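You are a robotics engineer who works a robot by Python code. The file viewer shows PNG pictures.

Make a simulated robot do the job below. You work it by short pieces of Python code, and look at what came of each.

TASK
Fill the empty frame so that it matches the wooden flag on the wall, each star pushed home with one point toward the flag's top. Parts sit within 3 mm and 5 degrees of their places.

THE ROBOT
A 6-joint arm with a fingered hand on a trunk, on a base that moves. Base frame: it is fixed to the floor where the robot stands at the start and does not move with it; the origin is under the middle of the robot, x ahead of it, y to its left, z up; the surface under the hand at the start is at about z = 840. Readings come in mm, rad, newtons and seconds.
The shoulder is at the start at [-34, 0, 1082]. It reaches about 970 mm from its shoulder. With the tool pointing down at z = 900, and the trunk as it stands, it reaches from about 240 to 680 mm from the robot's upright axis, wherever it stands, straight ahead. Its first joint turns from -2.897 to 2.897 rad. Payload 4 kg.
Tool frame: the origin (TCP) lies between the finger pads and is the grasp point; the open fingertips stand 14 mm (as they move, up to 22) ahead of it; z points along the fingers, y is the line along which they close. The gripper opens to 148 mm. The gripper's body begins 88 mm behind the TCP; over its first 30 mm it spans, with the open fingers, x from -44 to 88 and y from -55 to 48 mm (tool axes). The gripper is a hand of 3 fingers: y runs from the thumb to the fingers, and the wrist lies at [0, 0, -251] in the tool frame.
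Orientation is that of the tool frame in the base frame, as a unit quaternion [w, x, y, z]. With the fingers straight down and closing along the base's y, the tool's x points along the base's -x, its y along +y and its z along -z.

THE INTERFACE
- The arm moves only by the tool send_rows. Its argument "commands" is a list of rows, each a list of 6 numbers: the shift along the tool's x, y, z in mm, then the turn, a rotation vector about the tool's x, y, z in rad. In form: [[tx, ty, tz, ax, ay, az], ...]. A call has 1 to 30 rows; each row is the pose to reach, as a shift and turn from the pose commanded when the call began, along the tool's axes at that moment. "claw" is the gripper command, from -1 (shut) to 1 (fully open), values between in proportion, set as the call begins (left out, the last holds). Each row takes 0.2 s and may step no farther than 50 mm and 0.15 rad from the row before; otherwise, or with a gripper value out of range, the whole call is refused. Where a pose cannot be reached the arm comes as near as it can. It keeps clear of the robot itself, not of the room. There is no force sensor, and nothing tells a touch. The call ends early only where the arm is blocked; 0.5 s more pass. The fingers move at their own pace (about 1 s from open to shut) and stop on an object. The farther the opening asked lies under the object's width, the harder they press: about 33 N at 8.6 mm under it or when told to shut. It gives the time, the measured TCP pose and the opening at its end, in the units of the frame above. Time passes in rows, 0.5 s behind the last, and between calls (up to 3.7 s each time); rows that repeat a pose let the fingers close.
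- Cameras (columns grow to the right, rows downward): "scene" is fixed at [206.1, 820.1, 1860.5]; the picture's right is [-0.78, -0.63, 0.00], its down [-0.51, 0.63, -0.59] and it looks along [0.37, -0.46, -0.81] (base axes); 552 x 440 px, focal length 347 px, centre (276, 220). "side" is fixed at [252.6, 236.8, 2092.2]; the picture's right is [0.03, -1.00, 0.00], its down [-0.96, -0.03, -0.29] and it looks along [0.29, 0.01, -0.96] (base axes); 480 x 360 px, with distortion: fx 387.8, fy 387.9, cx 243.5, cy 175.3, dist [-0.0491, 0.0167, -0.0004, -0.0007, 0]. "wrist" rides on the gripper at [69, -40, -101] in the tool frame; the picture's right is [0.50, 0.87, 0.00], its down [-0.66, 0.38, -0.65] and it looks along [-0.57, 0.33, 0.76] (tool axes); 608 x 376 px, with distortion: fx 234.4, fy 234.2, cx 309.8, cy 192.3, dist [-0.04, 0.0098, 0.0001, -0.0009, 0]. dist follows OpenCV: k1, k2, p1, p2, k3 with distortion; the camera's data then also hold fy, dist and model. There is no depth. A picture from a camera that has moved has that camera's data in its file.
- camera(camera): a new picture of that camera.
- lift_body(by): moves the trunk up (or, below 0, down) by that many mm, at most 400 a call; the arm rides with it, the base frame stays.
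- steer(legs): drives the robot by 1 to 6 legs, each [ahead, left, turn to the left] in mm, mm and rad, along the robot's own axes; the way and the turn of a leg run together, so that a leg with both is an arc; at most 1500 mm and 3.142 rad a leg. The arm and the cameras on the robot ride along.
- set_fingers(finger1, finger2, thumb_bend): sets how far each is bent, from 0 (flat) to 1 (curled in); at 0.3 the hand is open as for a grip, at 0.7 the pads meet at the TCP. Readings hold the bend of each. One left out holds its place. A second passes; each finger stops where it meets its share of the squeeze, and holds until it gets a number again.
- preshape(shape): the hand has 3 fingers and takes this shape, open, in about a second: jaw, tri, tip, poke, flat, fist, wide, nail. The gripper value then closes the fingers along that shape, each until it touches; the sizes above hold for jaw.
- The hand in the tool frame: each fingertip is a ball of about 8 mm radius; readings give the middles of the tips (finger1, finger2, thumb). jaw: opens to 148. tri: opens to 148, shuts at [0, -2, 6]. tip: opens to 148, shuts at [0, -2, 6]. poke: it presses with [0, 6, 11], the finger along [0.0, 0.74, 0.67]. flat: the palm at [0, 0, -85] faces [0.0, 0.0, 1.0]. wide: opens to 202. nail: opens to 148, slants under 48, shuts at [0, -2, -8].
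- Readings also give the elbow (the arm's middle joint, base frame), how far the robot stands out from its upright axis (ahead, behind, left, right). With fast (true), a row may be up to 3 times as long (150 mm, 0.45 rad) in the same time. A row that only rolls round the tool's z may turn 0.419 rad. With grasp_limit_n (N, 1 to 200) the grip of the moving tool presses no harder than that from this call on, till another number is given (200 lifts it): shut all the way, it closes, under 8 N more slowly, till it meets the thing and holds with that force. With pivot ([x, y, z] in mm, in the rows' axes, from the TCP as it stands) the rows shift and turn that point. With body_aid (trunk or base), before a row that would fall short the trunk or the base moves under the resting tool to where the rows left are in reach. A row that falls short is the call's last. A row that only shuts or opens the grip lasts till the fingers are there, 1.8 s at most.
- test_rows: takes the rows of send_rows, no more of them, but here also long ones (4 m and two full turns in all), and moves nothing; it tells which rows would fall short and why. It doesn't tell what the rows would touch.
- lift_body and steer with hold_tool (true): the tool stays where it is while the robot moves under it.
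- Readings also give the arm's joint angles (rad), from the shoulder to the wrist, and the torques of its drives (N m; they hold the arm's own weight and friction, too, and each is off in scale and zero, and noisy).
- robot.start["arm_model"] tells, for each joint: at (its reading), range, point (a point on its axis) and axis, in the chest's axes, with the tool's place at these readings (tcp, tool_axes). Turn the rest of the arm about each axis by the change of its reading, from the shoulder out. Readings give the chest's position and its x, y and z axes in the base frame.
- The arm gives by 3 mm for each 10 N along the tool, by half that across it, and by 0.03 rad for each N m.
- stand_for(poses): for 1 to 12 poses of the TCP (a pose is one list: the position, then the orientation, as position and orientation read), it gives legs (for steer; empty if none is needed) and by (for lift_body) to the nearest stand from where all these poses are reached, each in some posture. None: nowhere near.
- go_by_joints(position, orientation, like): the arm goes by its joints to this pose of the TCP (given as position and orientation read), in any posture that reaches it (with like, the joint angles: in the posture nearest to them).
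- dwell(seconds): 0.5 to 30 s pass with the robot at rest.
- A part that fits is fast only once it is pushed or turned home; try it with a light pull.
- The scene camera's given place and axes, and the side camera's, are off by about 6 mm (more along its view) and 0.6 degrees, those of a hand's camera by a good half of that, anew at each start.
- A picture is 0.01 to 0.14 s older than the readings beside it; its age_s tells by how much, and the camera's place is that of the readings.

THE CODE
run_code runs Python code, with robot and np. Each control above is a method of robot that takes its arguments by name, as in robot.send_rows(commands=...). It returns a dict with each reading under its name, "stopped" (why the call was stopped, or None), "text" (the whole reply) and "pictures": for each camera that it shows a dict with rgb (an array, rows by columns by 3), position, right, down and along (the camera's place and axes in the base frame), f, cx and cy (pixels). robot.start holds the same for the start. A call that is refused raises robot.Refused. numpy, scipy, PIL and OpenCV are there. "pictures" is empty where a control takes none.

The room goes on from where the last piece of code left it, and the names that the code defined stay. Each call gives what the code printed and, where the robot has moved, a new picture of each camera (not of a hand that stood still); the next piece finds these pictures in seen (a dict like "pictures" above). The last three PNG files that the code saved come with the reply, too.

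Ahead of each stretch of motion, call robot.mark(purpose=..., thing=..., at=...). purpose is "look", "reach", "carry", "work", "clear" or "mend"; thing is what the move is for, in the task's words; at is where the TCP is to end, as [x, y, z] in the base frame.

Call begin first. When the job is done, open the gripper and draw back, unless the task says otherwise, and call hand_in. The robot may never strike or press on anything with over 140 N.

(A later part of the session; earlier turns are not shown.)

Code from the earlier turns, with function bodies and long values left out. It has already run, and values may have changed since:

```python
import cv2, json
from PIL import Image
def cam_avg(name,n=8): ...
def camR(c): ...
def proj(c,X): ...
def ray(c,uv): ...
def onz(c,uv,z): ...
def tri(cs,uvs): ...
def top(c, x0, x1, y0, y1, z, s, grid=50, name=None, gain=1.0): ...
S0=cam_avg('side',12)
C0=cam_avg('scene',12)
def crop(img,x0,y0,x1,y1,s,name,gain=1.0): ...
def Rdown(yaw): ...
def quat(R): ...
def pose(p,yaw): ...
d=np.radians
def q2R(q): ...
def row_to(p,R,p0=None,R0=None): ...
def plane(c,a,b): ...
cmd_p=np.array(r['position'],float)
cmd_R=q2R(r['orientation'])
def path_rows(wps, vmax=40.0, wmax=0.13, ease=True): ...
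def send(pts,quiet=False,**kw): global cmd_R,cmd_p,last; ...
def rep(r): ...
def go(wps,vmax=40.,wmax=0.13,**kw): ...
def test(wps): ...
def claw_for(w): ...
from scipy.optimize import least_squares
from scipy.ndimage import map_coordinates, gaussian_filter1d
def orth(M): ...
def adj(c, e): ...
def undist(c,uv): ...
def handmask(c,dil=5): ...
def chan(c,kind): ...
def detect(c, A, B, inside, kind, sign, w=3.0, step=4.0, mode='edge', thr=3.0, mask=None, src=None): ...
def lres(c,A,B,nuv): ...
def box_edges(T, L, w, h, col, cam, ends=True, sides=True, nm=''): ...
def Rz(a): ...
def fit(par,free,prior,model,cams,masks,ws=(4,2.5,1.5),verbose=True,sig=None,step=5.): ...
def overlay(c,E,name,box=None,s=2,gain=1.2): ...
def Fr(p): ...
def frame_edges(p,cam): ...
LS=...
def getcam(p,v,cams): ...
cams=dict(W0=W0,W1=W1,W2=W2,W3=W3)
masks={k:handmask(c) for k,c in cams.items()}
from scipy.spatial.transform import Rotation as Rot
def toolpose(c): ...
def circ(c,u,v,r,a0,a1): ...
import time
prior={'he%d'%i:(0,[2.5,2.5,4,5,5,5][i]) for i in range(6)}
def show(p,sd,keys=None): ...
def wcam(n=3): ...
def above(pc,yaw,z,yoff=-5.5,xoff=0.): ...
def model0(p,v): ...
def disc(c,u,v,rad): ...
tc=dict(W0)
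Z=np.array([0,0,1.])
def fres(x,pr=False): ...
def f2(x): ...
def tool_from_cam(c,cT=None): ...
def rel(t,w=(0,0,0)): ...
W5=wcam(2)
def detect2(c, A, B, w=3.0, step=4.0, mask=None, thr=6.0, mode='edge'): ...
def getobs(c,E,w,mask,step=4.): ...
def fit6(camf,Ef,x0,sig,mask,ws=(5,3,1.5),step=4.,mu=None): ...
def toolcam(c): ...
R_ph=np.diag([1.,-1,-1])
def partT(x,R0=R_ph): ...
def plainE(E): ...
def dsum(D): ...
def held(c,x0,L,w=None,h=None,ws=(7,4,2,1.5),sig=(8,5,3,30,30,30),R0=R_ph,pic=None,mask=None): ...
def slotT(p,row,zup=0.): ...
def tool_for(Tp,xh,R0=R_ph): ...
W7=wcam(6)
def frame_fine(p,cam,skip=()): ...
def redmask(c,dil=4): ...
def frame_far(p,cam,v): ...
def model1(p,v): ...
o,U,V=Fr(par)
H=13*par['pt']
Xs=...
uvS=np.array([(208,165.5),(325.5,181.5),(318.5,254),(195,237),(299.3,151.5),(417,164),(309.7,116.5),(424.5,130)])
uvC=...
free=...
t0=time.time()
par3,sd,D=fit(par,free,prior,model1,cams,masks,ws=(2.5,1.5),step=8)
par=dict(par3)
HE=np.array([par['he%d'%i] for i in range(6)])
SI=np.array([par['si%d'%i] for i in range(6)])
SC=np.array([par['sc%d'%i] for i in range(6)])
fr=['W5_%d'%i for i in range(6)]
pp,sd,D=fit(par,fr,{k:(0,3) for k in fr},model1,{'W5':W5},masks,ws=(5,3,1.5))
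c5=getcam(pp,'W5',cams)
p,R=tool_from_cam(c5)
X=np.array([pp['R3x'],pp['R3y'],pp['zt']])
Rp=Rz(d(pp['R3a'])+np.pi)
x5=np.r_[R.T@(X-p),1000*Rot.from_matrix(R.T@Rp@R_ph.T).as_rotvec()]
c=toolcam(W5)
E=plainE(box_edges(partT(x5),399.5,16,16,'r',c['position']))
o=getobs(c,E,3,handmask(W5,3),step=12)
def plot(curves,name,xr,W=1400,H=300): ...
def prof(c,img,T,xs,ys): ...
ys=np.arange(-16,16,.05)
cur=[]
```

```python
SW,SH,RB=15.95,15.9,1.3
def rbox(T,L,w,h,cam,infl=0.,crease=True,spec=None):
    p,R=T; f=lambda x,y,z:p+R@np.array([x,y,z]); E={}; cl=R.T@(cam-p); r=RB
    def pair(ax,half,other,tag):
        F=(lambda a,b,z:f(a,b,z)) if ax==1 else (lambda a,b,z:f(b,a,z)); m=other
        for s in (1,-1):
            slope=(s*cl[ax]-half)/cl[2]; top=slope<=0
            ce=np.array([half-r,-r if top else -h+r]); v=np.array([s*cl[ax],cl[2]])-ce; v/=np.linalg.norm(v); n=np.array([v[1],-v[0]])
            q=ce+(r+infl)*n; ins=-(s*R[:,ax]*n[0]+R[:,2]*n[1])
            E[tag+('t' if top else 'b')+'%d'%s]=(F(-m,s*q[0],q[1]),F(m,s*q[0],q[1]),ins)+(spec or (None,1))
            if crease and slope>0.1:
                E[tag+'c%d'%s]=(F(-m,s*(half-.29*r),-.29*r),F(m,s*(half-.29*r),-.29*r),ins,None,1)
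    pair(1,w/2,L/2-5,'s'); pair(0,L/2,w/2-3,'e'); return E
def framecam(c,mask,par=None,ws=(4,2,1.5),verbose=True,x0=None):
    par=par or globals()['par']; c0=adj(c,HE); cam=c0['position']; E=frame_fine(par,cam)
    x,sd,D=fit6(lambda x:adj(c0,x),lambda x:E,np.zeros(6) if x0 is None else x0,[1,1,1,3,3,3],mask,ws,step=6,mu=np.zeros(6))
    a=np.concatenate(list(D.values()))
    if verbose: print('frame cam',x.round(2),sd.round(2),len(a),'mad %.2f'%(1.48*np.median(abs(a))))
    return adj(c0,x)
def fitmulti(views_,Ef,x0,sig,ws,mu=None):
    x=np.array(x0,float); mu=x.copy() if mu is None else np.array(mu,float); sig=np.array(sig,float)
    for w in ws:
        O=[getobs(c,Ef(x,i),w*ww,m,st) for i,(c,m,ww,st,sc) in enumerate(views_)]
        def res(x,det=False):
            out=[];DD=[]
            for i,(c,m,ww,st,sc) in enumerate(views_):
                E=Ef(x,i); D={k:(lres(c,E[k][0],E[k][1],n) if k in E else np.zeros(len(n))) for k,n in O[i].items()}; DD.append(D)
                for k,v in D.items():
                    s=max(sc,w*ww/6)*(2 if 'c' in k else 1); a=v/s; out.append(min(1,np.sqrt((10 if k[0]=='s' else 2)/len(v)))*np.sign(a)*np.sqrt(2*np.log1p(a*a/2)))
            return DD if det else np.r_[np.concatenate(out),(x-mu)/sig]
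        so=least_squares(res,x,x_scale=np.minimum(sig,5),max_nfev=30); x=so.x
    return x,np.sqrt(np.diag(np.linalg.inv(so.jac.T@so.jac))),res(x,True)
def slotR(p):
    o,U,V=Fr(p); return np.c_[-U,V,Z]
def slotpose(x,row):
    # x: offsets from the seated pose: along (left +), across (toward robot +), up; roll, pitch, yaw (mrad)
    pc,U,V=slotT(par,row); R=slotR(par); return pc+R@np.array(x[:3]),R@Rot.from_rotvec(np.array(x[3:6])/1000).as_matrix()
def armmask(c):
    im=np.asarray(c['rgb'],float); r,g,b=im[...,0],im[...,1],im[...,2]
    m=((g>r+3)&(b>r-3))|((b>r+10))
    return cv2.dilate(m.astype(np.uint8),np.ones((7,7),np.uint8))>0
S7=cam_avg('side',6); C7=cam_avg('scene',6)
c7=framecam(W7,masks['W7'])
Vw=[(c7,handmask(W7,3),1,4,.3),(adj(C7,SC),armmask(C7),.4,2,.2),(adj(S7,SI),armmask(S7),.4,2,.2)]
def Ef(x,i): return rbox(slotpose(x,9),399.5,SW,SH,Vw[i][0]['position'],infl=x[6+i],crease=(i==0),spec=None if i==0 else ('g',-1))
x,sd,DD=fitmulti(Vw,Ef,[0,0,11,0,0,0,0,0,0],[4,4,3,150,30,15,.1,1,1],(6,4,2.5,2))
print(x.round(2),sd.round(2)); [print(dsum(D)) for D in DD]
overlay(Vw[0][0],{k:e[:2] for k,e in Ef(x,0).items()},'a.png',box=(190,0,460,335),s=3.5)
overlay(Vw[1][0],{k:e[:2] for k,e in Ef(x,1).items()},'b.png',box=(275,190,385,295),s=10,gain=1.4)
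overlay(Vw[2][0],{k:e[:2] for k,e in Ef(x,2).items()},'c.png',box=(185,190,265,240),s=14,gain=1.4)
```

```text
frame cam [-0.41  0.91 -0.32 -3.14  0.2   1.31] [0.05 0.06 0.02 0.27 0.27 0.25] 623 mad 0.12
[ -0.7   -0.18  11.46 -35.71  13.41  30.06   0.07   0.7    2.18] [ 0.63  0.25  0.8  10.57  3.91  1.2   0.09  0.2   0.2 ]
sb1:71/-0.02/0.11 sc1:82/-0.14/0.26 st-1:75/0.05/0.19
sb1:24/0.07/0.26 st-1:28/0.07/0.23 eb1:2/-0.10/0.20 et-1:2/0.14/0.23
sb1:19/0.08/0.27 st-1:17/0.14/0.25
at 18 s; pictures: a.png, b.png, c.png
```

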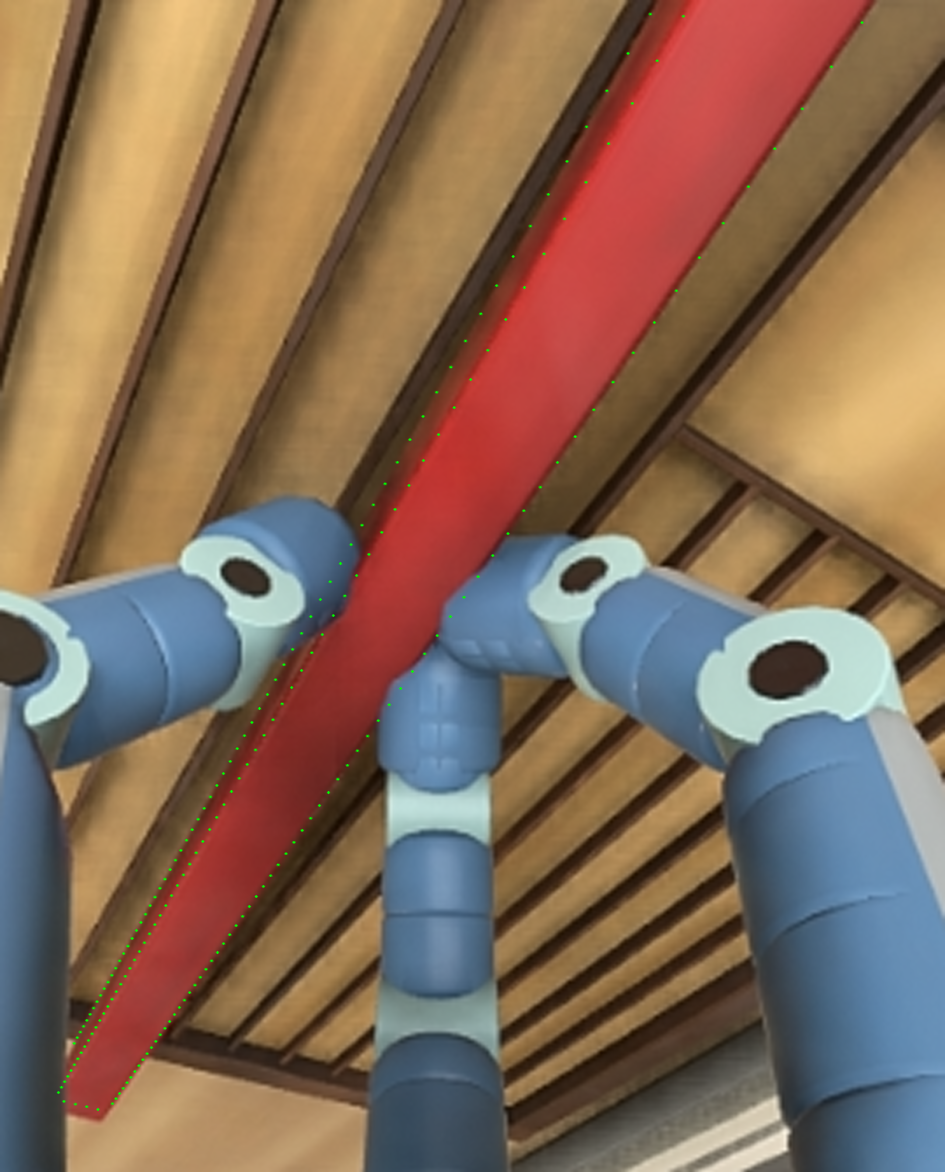

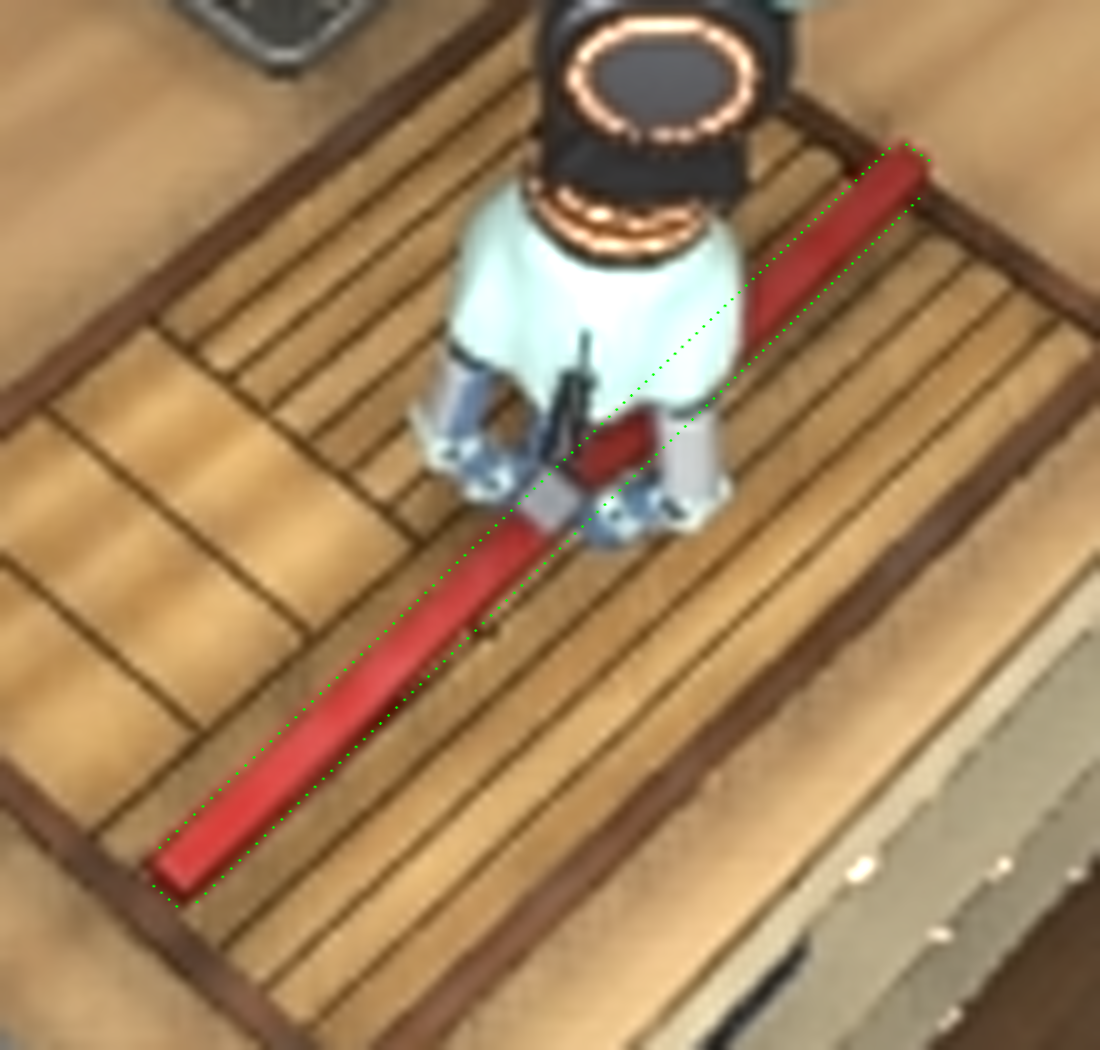

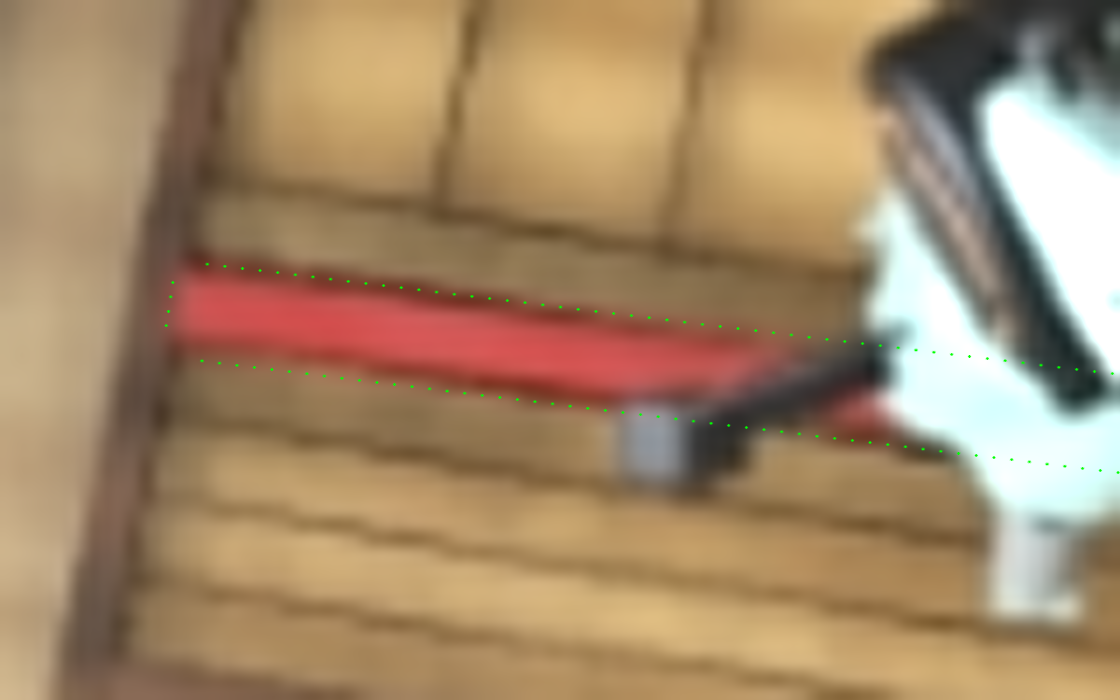

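```python
def chan(c,kind):
    key='_'+kind
    if key not in c:
        im=np.asarray(c['rgb'],float); r,g,b=im[...,0],im[...,1],im[...,2]
        c[key]={'lum':(r+g+b)/3,'red':r-(g+b)/2,'r':r,'g':g,'b':b,'blue':b-r,'f':r-1.85*g+.86*b,'w':b-.45*r}[kind]
    return c[key]
def hand2slot(xh,c,row,R0=R_ph):
    p,R=tool_from_cam(c); ph,Rh=partT(xh,R0); pc,U,V=slotT(par,row); Rs=slotR(par)
    return np.r_[Rs.T@(p+R@ph-pc),1000*Rot.from_matrix(Rs.T@R@Rh).as_rotvec()]
def slot2hand(x,c,row,R0=R_ph):
    p,R=tool_from_cam(c); P_,Rp=slotpose(x,row)
    return np.r_[R.T@(P_-p),1000*Rot.from_matrix(R.T@Rp@R0.T).as_rotvec()]
mu=hand2slot(np.array([1.2,-6.5,2.2,0,0,0]),c7,9); print(mu.round(2))
def Ef(x,i):
    E=rbox(slotpose(x,9),399.5,SW,SH,Vw[i][0]['position'],infl=x[6+i],crease=(i==0),spec=None if i==0 else ('f',1))
    return E
Vw[0]=(c7,handmask(W7,1),1,4,.3)
x0=np.r_[mu[0],0,13.,-35,25,30,0,0,0]
for sig in ([1.2,4,1.2,150,30,15,.1,1,1],[5,4,5,150,30,15,.1,1,1]):
  for n in (1,3):
    x,sd,DD=fitmulti(Vw[:n],Ef,x0,sig,(5,3,2.5,2),mu=np.r_[mu[:3],0,0,30,0,0,0])
    print(x.round(2),sd.round(2),'hand',slot2hand(x,c7,9).round(1)); [print('   ',dsum(D)) for D in DD]
overlay(Vw[0][0],{k:e[:2] for k,e in Ef(x,0).items()},'a.png',box=(190,190,330,335),s=7)
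overlay(Vw[1][0],{k:e[:2] for k,e in Ef(x,1).items()},'b.png',box=(275,190,385,295),s=10,gain=1.4)
overlay(Vw[2][0],{k:e[:2] for k,e in Ef(x,2).items()},'c.png',box=(185,190,265,240),s=14,gain=1.4)
```

```text
[-0.47 -0.21 11.84 -0.59  2.5   8.44]
[-7.300e-01  2.100e-01  1.278e+01 -3.880e+01  2.264e+01  2.819e+01
  2.000e-02  0.000e+00  0.000e+00] [ 1.16  0.21  0.66 10.38  3.45  1.17  0.08  1.    1.  ] hand [  0.9  -6.9   1.3 -38.1 -20.3 -19.7]
    sb1:73/0.00/0.09 sc1:86/-0.00/0.27 st-1:79/0.01/0.17 et-1:2/-0.03/0.06
[ 9.500e-01 -3.000e-02  1.176e+01 -4.514e+01  3.025e+01  2.493e+01
  9.000e-02 -8.900e-01 -3.300e-01] [ 0.44  0.17  0.52 11.17  2.78  0.92  0.08  0.2   0.17] hand [  2.6  -6.7   2.3 -44.5 -27.9 -16.5]
    sb1:73/-0.14/0.40 sc1:86/-0.09/0.37 st-1:78/-0.06/0.16 et-1:2/-0.01/0.08
    sb1:36/0.32/0.19 st-1:33/0.17/0.09 et-1:2/0.04/0.07
    sb1:15/0.11/0.08 st-1:22/0.11/0.08 et1:2/0.05/0.02
[-2.190e+00  2.200e-01  1.299e+01 -3.854e+01  1.919e+01  2.912e+01
 -1.000e-02  0.000e+00  0.000e+00] [ 3.63  0.33  0.86 10.42  5.61  1.65  0.09  1.    1.  ] hand [ -0.5  -7.    1.1 -37.9 -16.8 -20.6]
    sb1:73/-0.01/0.11 sc1:86/0.00/0.32 st-1:79/-0.02/0.19 et-1:2/-0.01/0.06
[ 1.150e+00 -4.000e-02  1.173e+01 -4.364e+01  3.086e+01  2.480e+01
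  9.000e-02 -8.600e-01 -3.300e-01] [ 0.47  0.18  0.57 11.19  3.04  0.97  0.08  0.2   0.17] hand [  2.8  -6.7   2.3 -42.9 -28.5 -16.3]
    sb1:73/-0.15/0.41 sc1:86/-0.07/0.39 st-1:78/-0.06/0.15 et-1:2/-0.00/0.07
    sb1:36/0.33/0.19 st-1:33/0.16/0.08 et-1:2/0.01/0.07
    sb1:16/0.11/0.09 st-1:22/0.11/0.08 et1:2/-0.00/0.02
at 18 s; pictures: a.png, b.png, c.png
```

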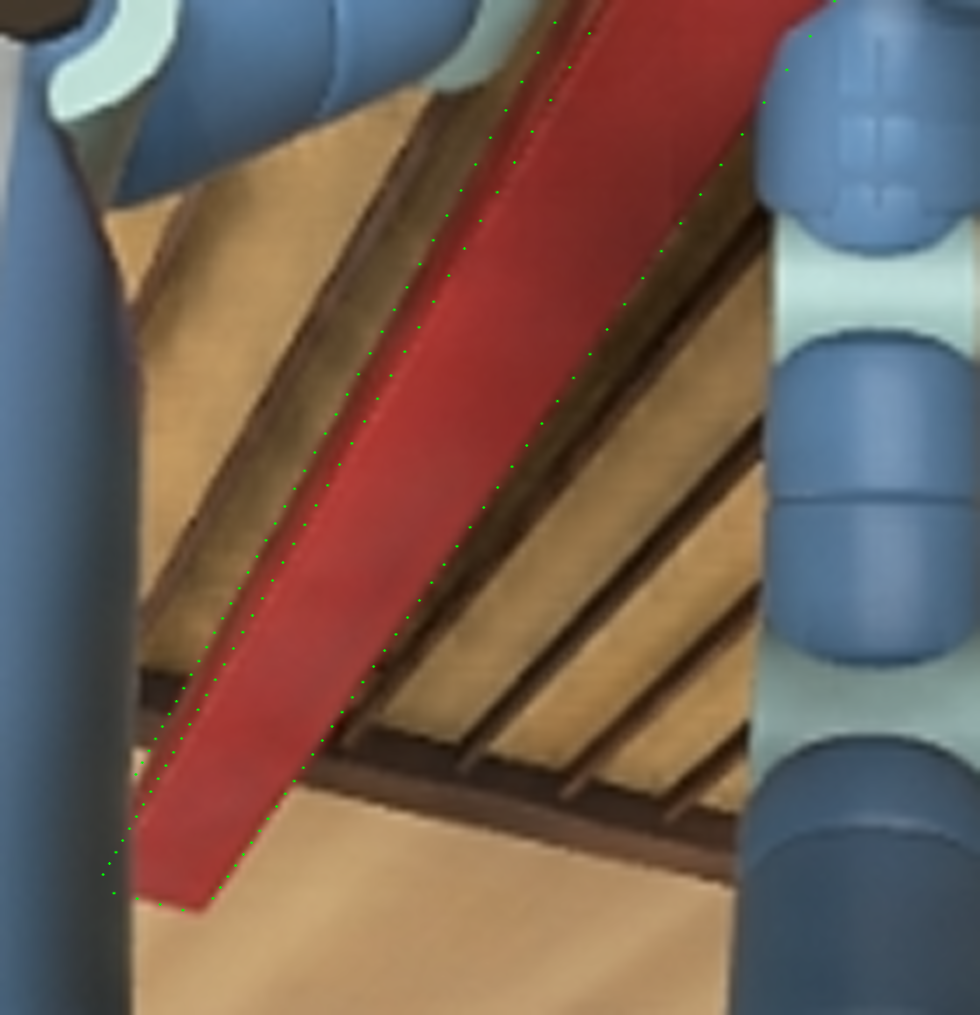

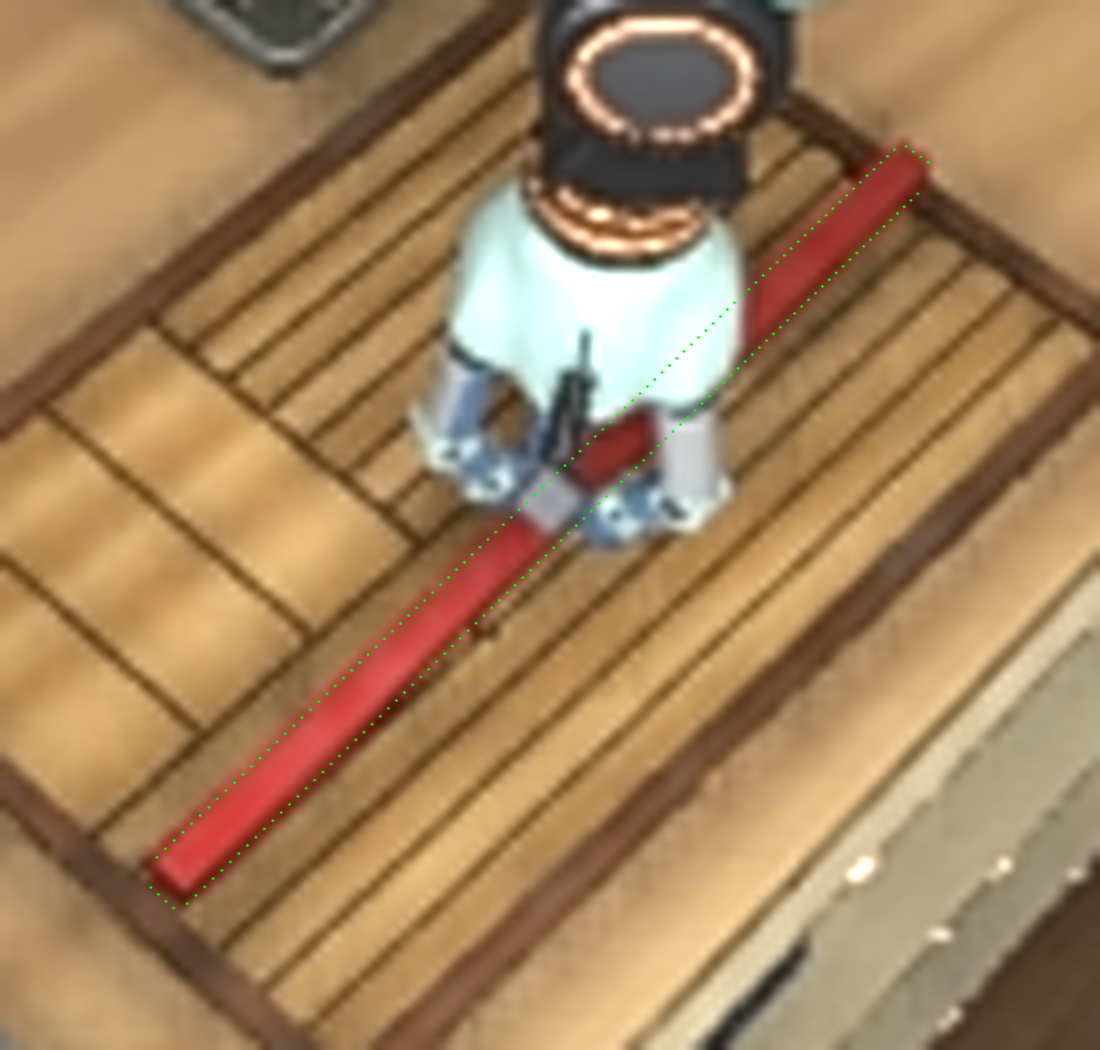

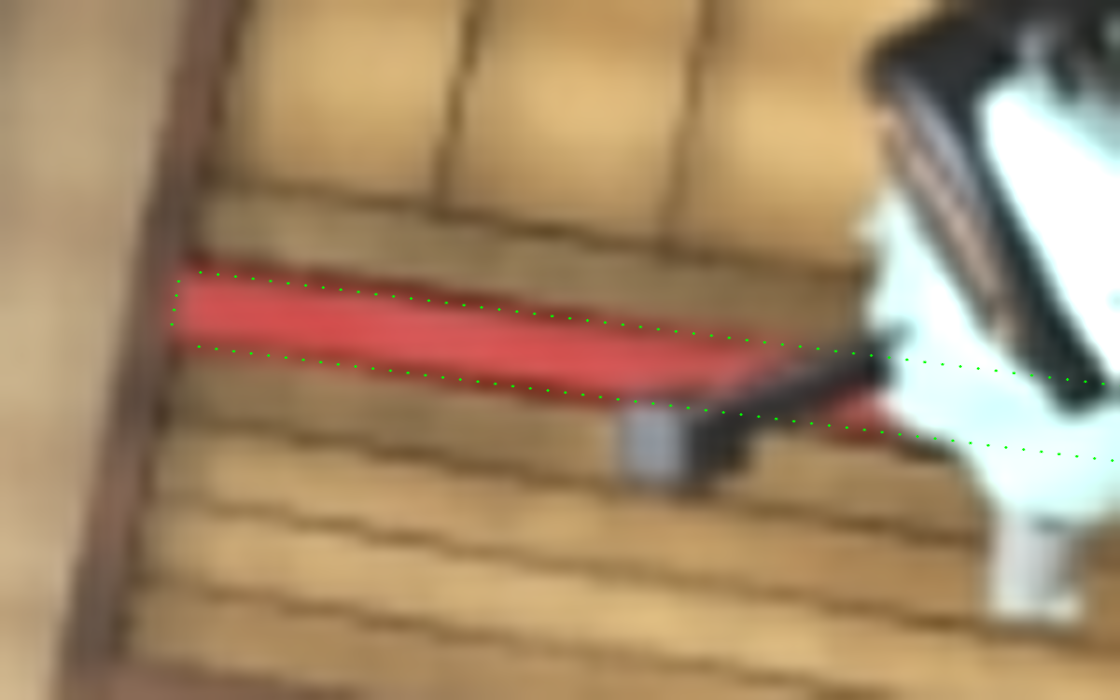

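```python
def delta(xa,xb,row,p0=None,R0=None):
    # commanded tool pose that takes the part from slot-pose xa to xb
    p0=cmd_p if p0 is None else p0; R0=cmd_R if R0 is None else R0
    pa,Ra=slotpose(xa,row); pb,Rb=slotpose(xb,row); dR=Rb@Ra.T
    return pb+dR@(p0-pa),dR@R0
def ends(x,L): return 'right end: lat %.2f up %.2f | left end: lat %.2f up %.2f | along %.2f roll %.0f'%(x[1]-x[5]*L/2e3,x[2]+x[4]*L/2e3,x[1]+x[5]*L/2e3,x[2]-x[4]*L/2e3,x[0],x[3])
def measure(row,L,xh,col='r',others=None,ext=True,sig=(1.2,4,1.2,150,30,15),pics=True,n=3,ws=(5,3,2.5,2)):
    global Vw,Wl,cl_
    Wl=wcam(n); hm=handmask(Wl,1); c0=adj(Wl,HE)
    x0=hand2slot(xh,c0,row)
    m=handmask(Wl)|partmask(c0,[(slotpose(x0,row),L,SW,SH)]+(others or []),7)
    c=framecam(Wl,m); cl_=c
    mu=hand2slot(xh,c,row); Vw=[(c,hm,1,4,.3)]
    def Ef(x,i): return rbox(slotpose(x,row),L,SW,SH,Vw[i][0]['position'],infl=x[6+i],crease=(i==0),spec=None if i==0 else ('f' if col=='r' else 'w',1))
    x,sd,DD=fitmulti(Vw,Ef,np.r_[mu,0,0,0],list(sig)+[.1,1,1],ws)
    print('wrist:',ends(x,L),'| sd',sd[:6].round(1),'| hand',slot2hand(x,c,row).round(1)); print('    ',dsum(DD[0]))
    if pics: overlay(c,{k:e[:2] for k,e in Ef(x,0).items()},'a.png',box=(150,0,470,345),s=3.2)
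    if ext:
        S,C=cam_avg('side',4),cam_avg('scene',4); Vw+=[(adj(C,SC),armmask(C),.4,2,.2),(adj(S,SI),armmask(S),.4,2,.2)]
        x2,sd,DD=fitmulti(Vw,Ef,x,list(sig)+[.1,1,1],(3,2.5,2),mu=np.r_[mu,0,0,0]); print('all:  ',ends(x2,L),x2[6:].round(1))
    return x[:6]
def partmask(c,boxes,dil):
    H,Wd=c['rgb'].shape[:2]; m=np.zeros((H,Wd),np.uint8)
    for (p,R),L,w,h in boxes:
        xs=np.linspace(-L/2,L/2,int(L/15)+2)
        for a,b in zip(xs[:-1],xs[1:]):
            X=p+np.array([[x,y,z] for x in(a,b) for y in(-w/2,w/2) for z in(0,-h)])@R.T
            q=(X-c['position'])@camR(c).T
            if (q[:,2]>10).all() and (np.hypot(q[:,0],q[:,1])<2.3*q[:,2]).all(): cv2.fillConvexPoly(m,cv2.convexHull(proj(c,X).round().astype(np.int32)),1)
    return cv2.dilate(m,np.ones((2*dil+1,2*dil+1),np.uint8))>0
xa=np.array([-.3,.15,12.5,-40,24,27.5]); xh=slot2hand(xa,c7,9)
xb=np.array([3,0,13,0,-35,0.])
p,R=delta(xa,xb,9)
robot.mark(purpose='carry',thing='long red stripe',at=[float(p[0]),float(p[1]),float(p[2]-13)])
r=go([(p,R)],vmax=2,wmax=.025)
xc=measure(9,399.5,xh)
```

```text
t 19.4 pos [469.5, 196.9, 878.6] err [-1.3  0.6 -2.2] rot err(mrad, base) [ 2.  -1.2 -2.3] w 17.4 jaw [0.7, 0.71, 0.64] [[7.8, 6.4, 3.3], [-6.5, 6.1, 3.5], [-0.5, -20.1, 6.0]] q [-0.483, 0.674, 0.0, 1.923, 0.086, 0.482, 0.51] trunk [-315.0, 2.0]
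frame cam [-0.08 -1.68 -0.06 -3.46  0.3   1.24] [0.06 0.08 0.03 0.35 0.33 0.26] 590 mad 0.11
wrist: right end: lat 0.58 up 6.33 | left end: lat 0.59 up 22.18 | along 4.83 roll 0 | sd [ 1.2  0.2  0.7 10.3  3.5  1.2] | hand [  1.   -7.    1.  -36.4 -19.5 -21.8]
     sb1:73/-0.01/0.12 sc1:86/0.07/0.32 st-1:78/-0.01/0.21 et-1:2/-0.03/0.06
all:   right end: lat 0.64 up 6.12 | left end: lat 0.76 up 23.24 | along 4.07 roll -2 [-0.1 -1.  -0.3]
at 19 s; pictures: scene, wrist, side, a.png
```

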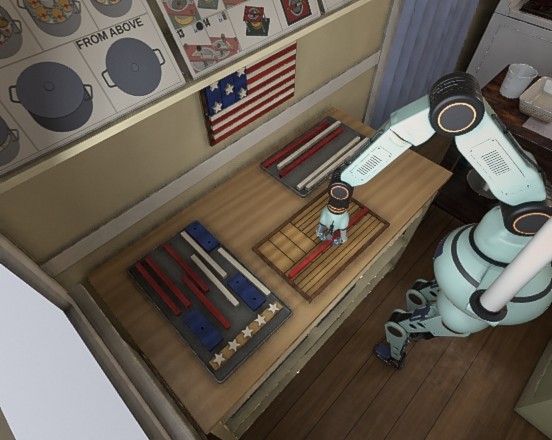

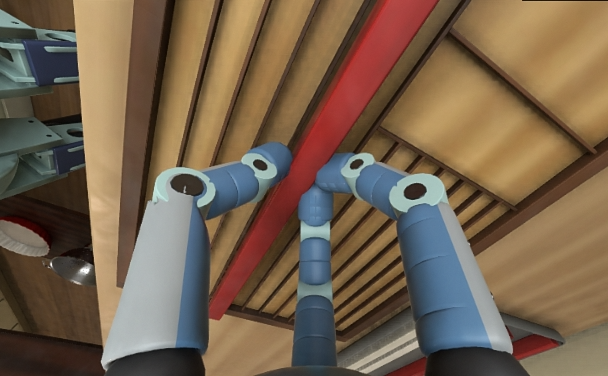

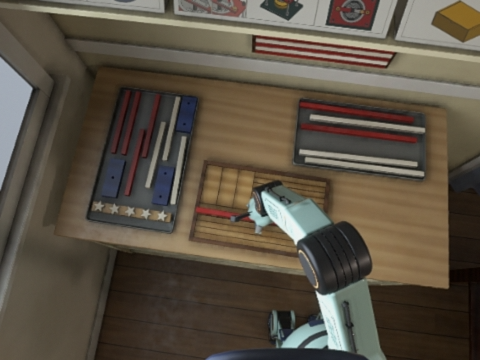

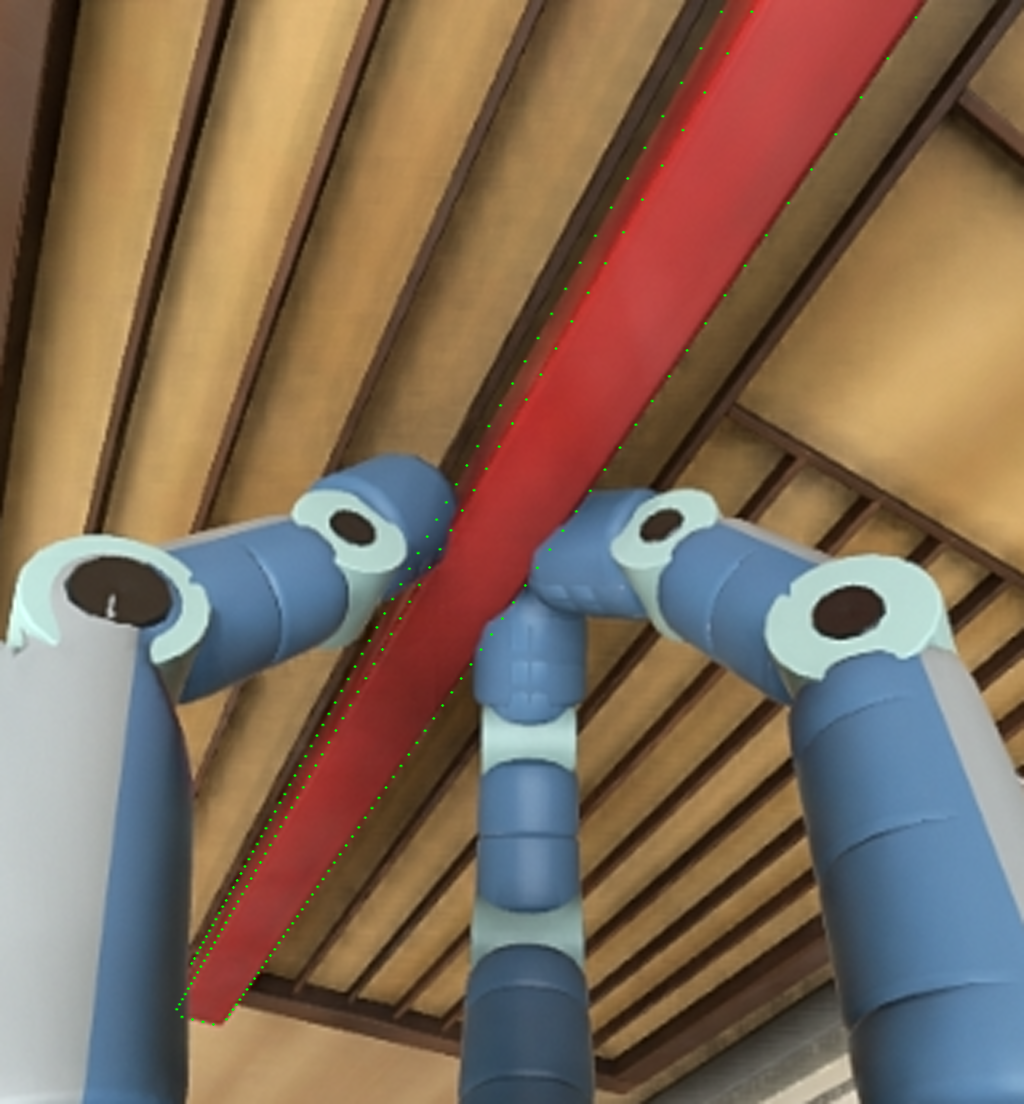

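```python
xa=xc.copy(); xa[0]=4.4; xa[1]=.62; xh=slot2hand(xa,cl_,9)
x1=xa.copy(); x1[1]=0; x1[5]=0; x1[2]-=1; x1[0]=3.8
x2=x1.copy(); x2[2]-=4; x2[0]=3
r=send([delta(xa,x1,9),delta(xa,(x1+x2)/2,9),delta(xa,x2,9)])
xc=measure(9,399.5,xh)
```

```text
t 20.2 pos [470.9, 193.7, 875.5] err [-0.3 -1.1 -0.3] rot err(mrad, base) [ 2.2  1.7 -2.2] w 17.4 jaw [0.7, 0.71, 0.64] [[7.8, 6.4, 3.3], [-6.5, 6.1, 3.5], [-0.5, -20.1, 6.0]] q [-0.478, 0.684, 0.0, 1.923, 0.089, 0.471, 0.499] trunk [-315.0, 2.0]
frame cam [ 0.32 -1.29 -0.04 -0.82  0.11  1.46] [0.06 0.07 0.03 0.32 0.31 0.26] 608 mad 0.12
wrist: right end: lat 0.32 up 1.00 | left end: lat -0.53 up 17.12 | along 2.02 roll -2 | sd [ 1.2  0.2  0.7 10.5  3.5  1.2] | hand [  0.2  -7.1   0.9 -39.9 -20.3 -19.9]
     sb1:75/0.01/0.21 sc1:85/0.08/0.31 st-1:79/-0.02/0.28 et-1:2/-0.03/0.02
all:   right end: lat 0.57 up 1.07 | left end: lat -0.51 up 18.05 | along 1.90 roll -5 [-0.1 -1.1 -0.3]
at 20 s; pictures: scene, wrist, side, a.png
```

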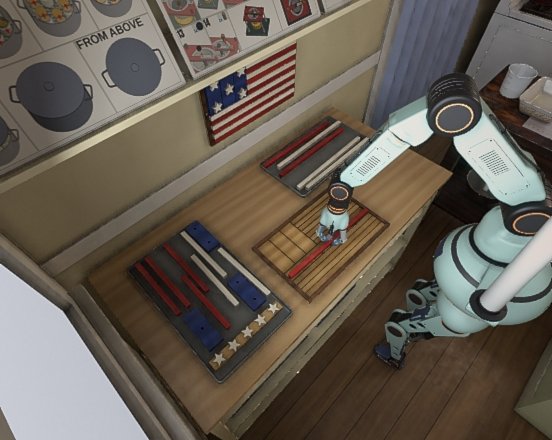

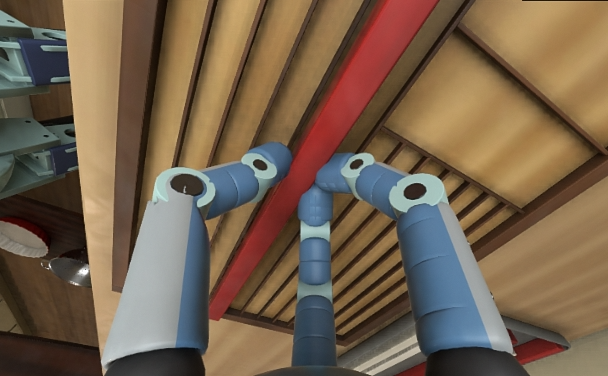

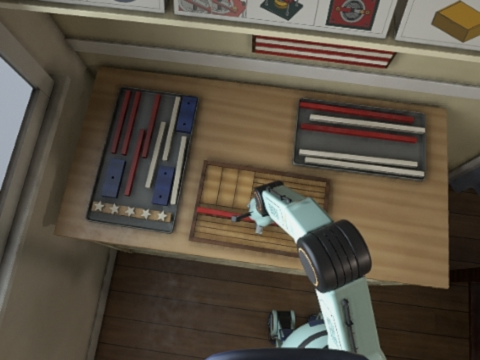

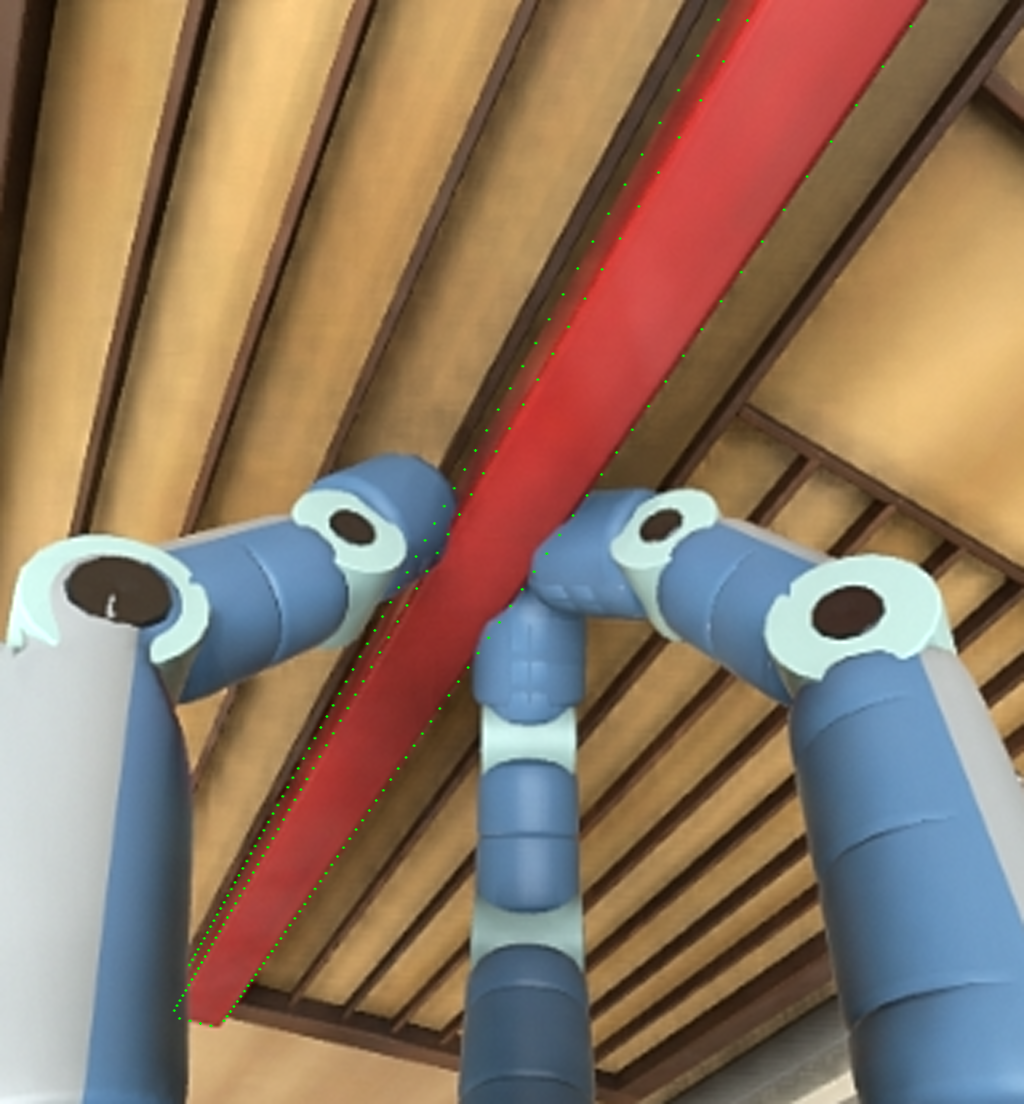

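```python
xa=xc.copy(); xh=slot2hand(xa,cl_,9)
def xs_(along,lat,upR,upL,L,yaw=0.,roll=0.): return np.array([along,lat,(upR+upL)/2,roll,(upR-upL)/L*1e3,yaw])
L=399.5
seq=[xs_(.8,0,1,15,L),xs_(-.2,0,1,11,L),xs_(-.3,0,1,7.5,L),xs_(-.3,0,1,4,L),xs_(-.3,0,.8,.8,L)]
robot.mark(purpose='carry',thing='long red stripe',at=[float(v) for v in delta(xa,seq[-1],9)[0]])
r=send([delta(xa,x,9) for x in seq])
xc=measure(9,399.5,xh)
```

```text
t 21.4 pos [469.9, 192.9, 868.0] err [-0.9  0.3  0.4] rot err(mrad, base) [ 4.2  1.8 -4.9] w 17.4 jaw [0.7, 0.71, 0.64] [[7.9, 5.6, 2.8], [-6.5, 6.1, 3.5], [-0.5, -20.1, 6.0]] q [-0.492, 0.707, 0.0, 1.904, 0.019, 0.49, 0.576] trunk [-315.0, 2.0]
frame cam [ 0.32  0.05 -1.62 -2.32 -0.11  0.58] [0.04 0.05 0.02 0.23 0.25 0.25] 580 mad 0.12
wrist: right end: lat 0.25 up 0.96 | left end: lat 0.41 up 4.46 | along -1.56 roll 41 | sd [ 1.2  0.2  0.7 10.3  3.5  1.3] | hand [  0.   -7.5   0.2  -1.  -14.4 -22.8]
     sb1:71/-0.02/0.18 sc1:84/0.06/0.29 st-1:82/-0.02/0.30 et-1:2/-0.02/0.08
all:   right end: lat 0.49 up 0.67 | left end: lat 0.27 up 5.03 | along -2.48 roll 37 [-0.  -1.3 -0.7]
at 21 s; pictures: scene, wrist, side, a.png
```

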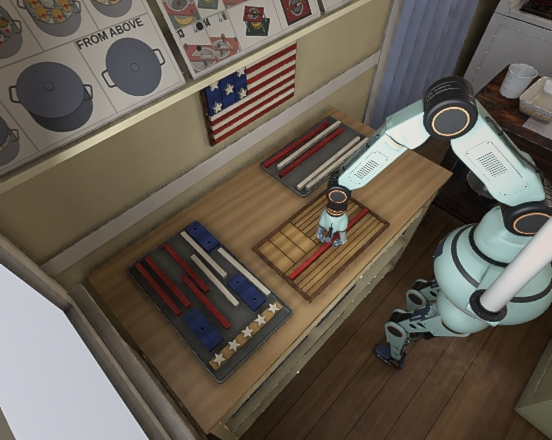

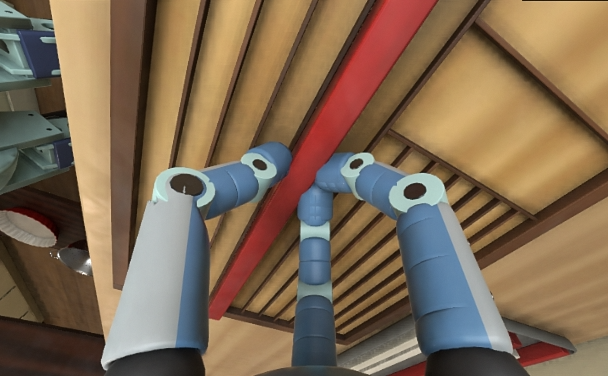

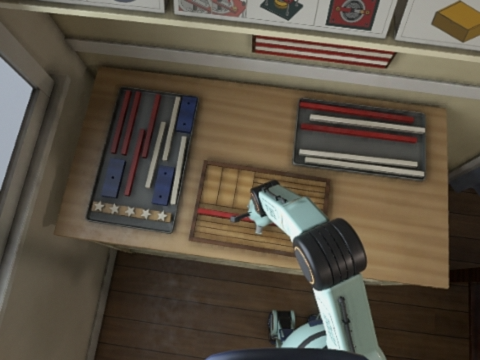

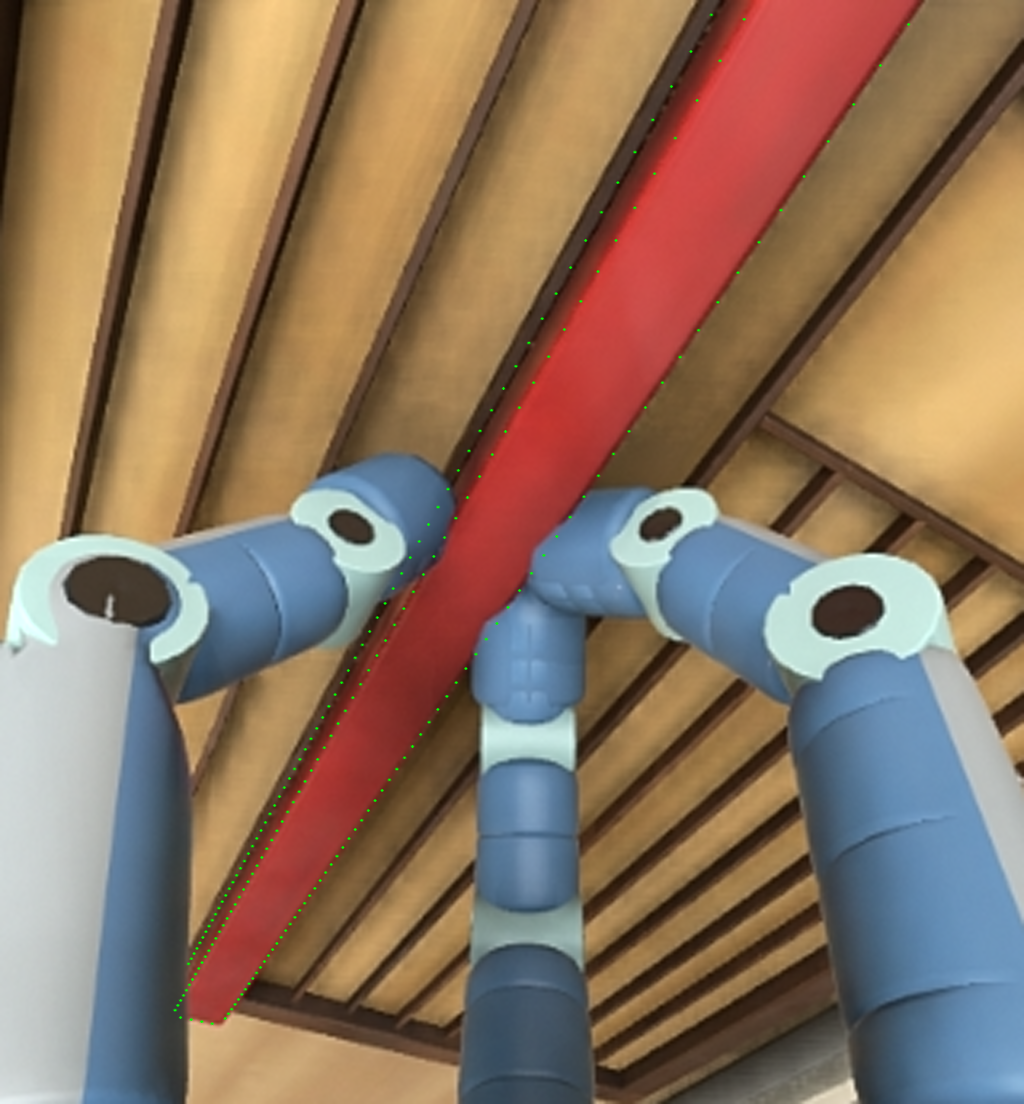

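```python
robot.mark(purpose='clear',thing='long red stripe',at=[float(v) for v in cmd_p+[0,0,30]])
r=send([(cmd_p+[0,0,1.],cmd_R),(cmd_p+[0,0,2.],cmd_R)],claw=claw_for(32))
def seated(row,L,col='r',others=None,ext=True,x0=None,pics=True):
    global Vw,Wl,cl_
    Wl=wcam(3); hm=handmask(Wl,1); c0=adj(Wl,HE); x0=np.zeros(6) if x0 is None else np.array(x0,float)
    m=handmask(Wl)|partmask(c0,[(slotpose(x0,row),L,SW,SH)]+(others or []),7)
    c=framecam(Wl,m); cl_=c; Vw=[(c,hm,1,4,.3)]
    def Ef(x,i):
        E=rbox(slotpose(x,row),L,SW,SH,Vw[i][0]['position'],infl=x[6+i],crease=(i==0),spec=None if i==0 else ('f' if col=='r' else 'w',1))
        return {k:e for k,e in E.items() if k[1]!='b' or (i>0 and k[0]=='s')}
    sig=[1,1,3,30,15,5,.1,1,1]
    x,sd,DD=fitmulti(Vw,Ef,np.r_[x0,0,-1,-.4],sig,(4,3,2))
    print('wrist:',ends(x,L),'| sd',sd[:6].round(1)); print('    ',dsum(DD[0]))
    if pics: overlay(c,{k:e[:2] for k,e in Ef(np.zeros(9),0).items()},'a.png',box=(150,0,470,345),s=3.2)
    if ext:
        S,C=cam_avg('side',4),cam_avg('scene',4); Vw+=[(adj(C,SC),armmask(C),.4,2,.2),(adj(S,SI),armmask(S),.4,2,.2)]
        x2,sd,DD=fitmulti(Vw,Ef,x,sig,(3,2.5,2),mu=np.r_[x0,0,-1,-.4]); print('all:  ',ends(x2,L),x2[6:].round(1))
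        if pics:
            overlay(Vw[1][0],{k:e[:2] for k,e in Ef(np.zeros(9),1).items()},'b.png',box=(265,175,395,305),s=8,gain=1.4)
    return x[:6]
xs=seated(9,399.5)
```

```text
t 22.7 pos [470.2, 193.1, 867.7] err [-0.6  0.5 -1.9] rot err(mrad, base) [ 4.2  1.8 -4.9] w 32.8 jaw [0.62, 0.61, 0.61] [[20.5, 11.9, 5.8], [-20.9, 12.2, 6.2], [0.6, -24.0, 5.9]] q [-0.492, 0.705, 0.0, 1.904, 0.019, 0.492, 0.578] trunk [-315.0, 2.0]
frame cam [-0.79 -0.98  0.28 -2.61 -0.53  0.91] [0.05 0.07 0.03 0.31 0.31 0.25] 629 mad 0.15
wrist: right end: lat 1.12 up 0.88 | left end: lat -0.10 up 1.27 | along -0.23 roll 4 | sd [ 1.   0.2  1.  24.5  4.8  1.8]
     sc1:88/0.23/0.41 st-1:93/-0.17/0.49 et-1:3/-0.08/0.04
all:   right end: lat 0.67 up 1.33 | left end: lat 0.39 up 2.14 | along 0.44 roll -38 [-0.1 -1.  -0.3]
at 23 s; pictures: scene, wrist, side, a.png, b.png
```

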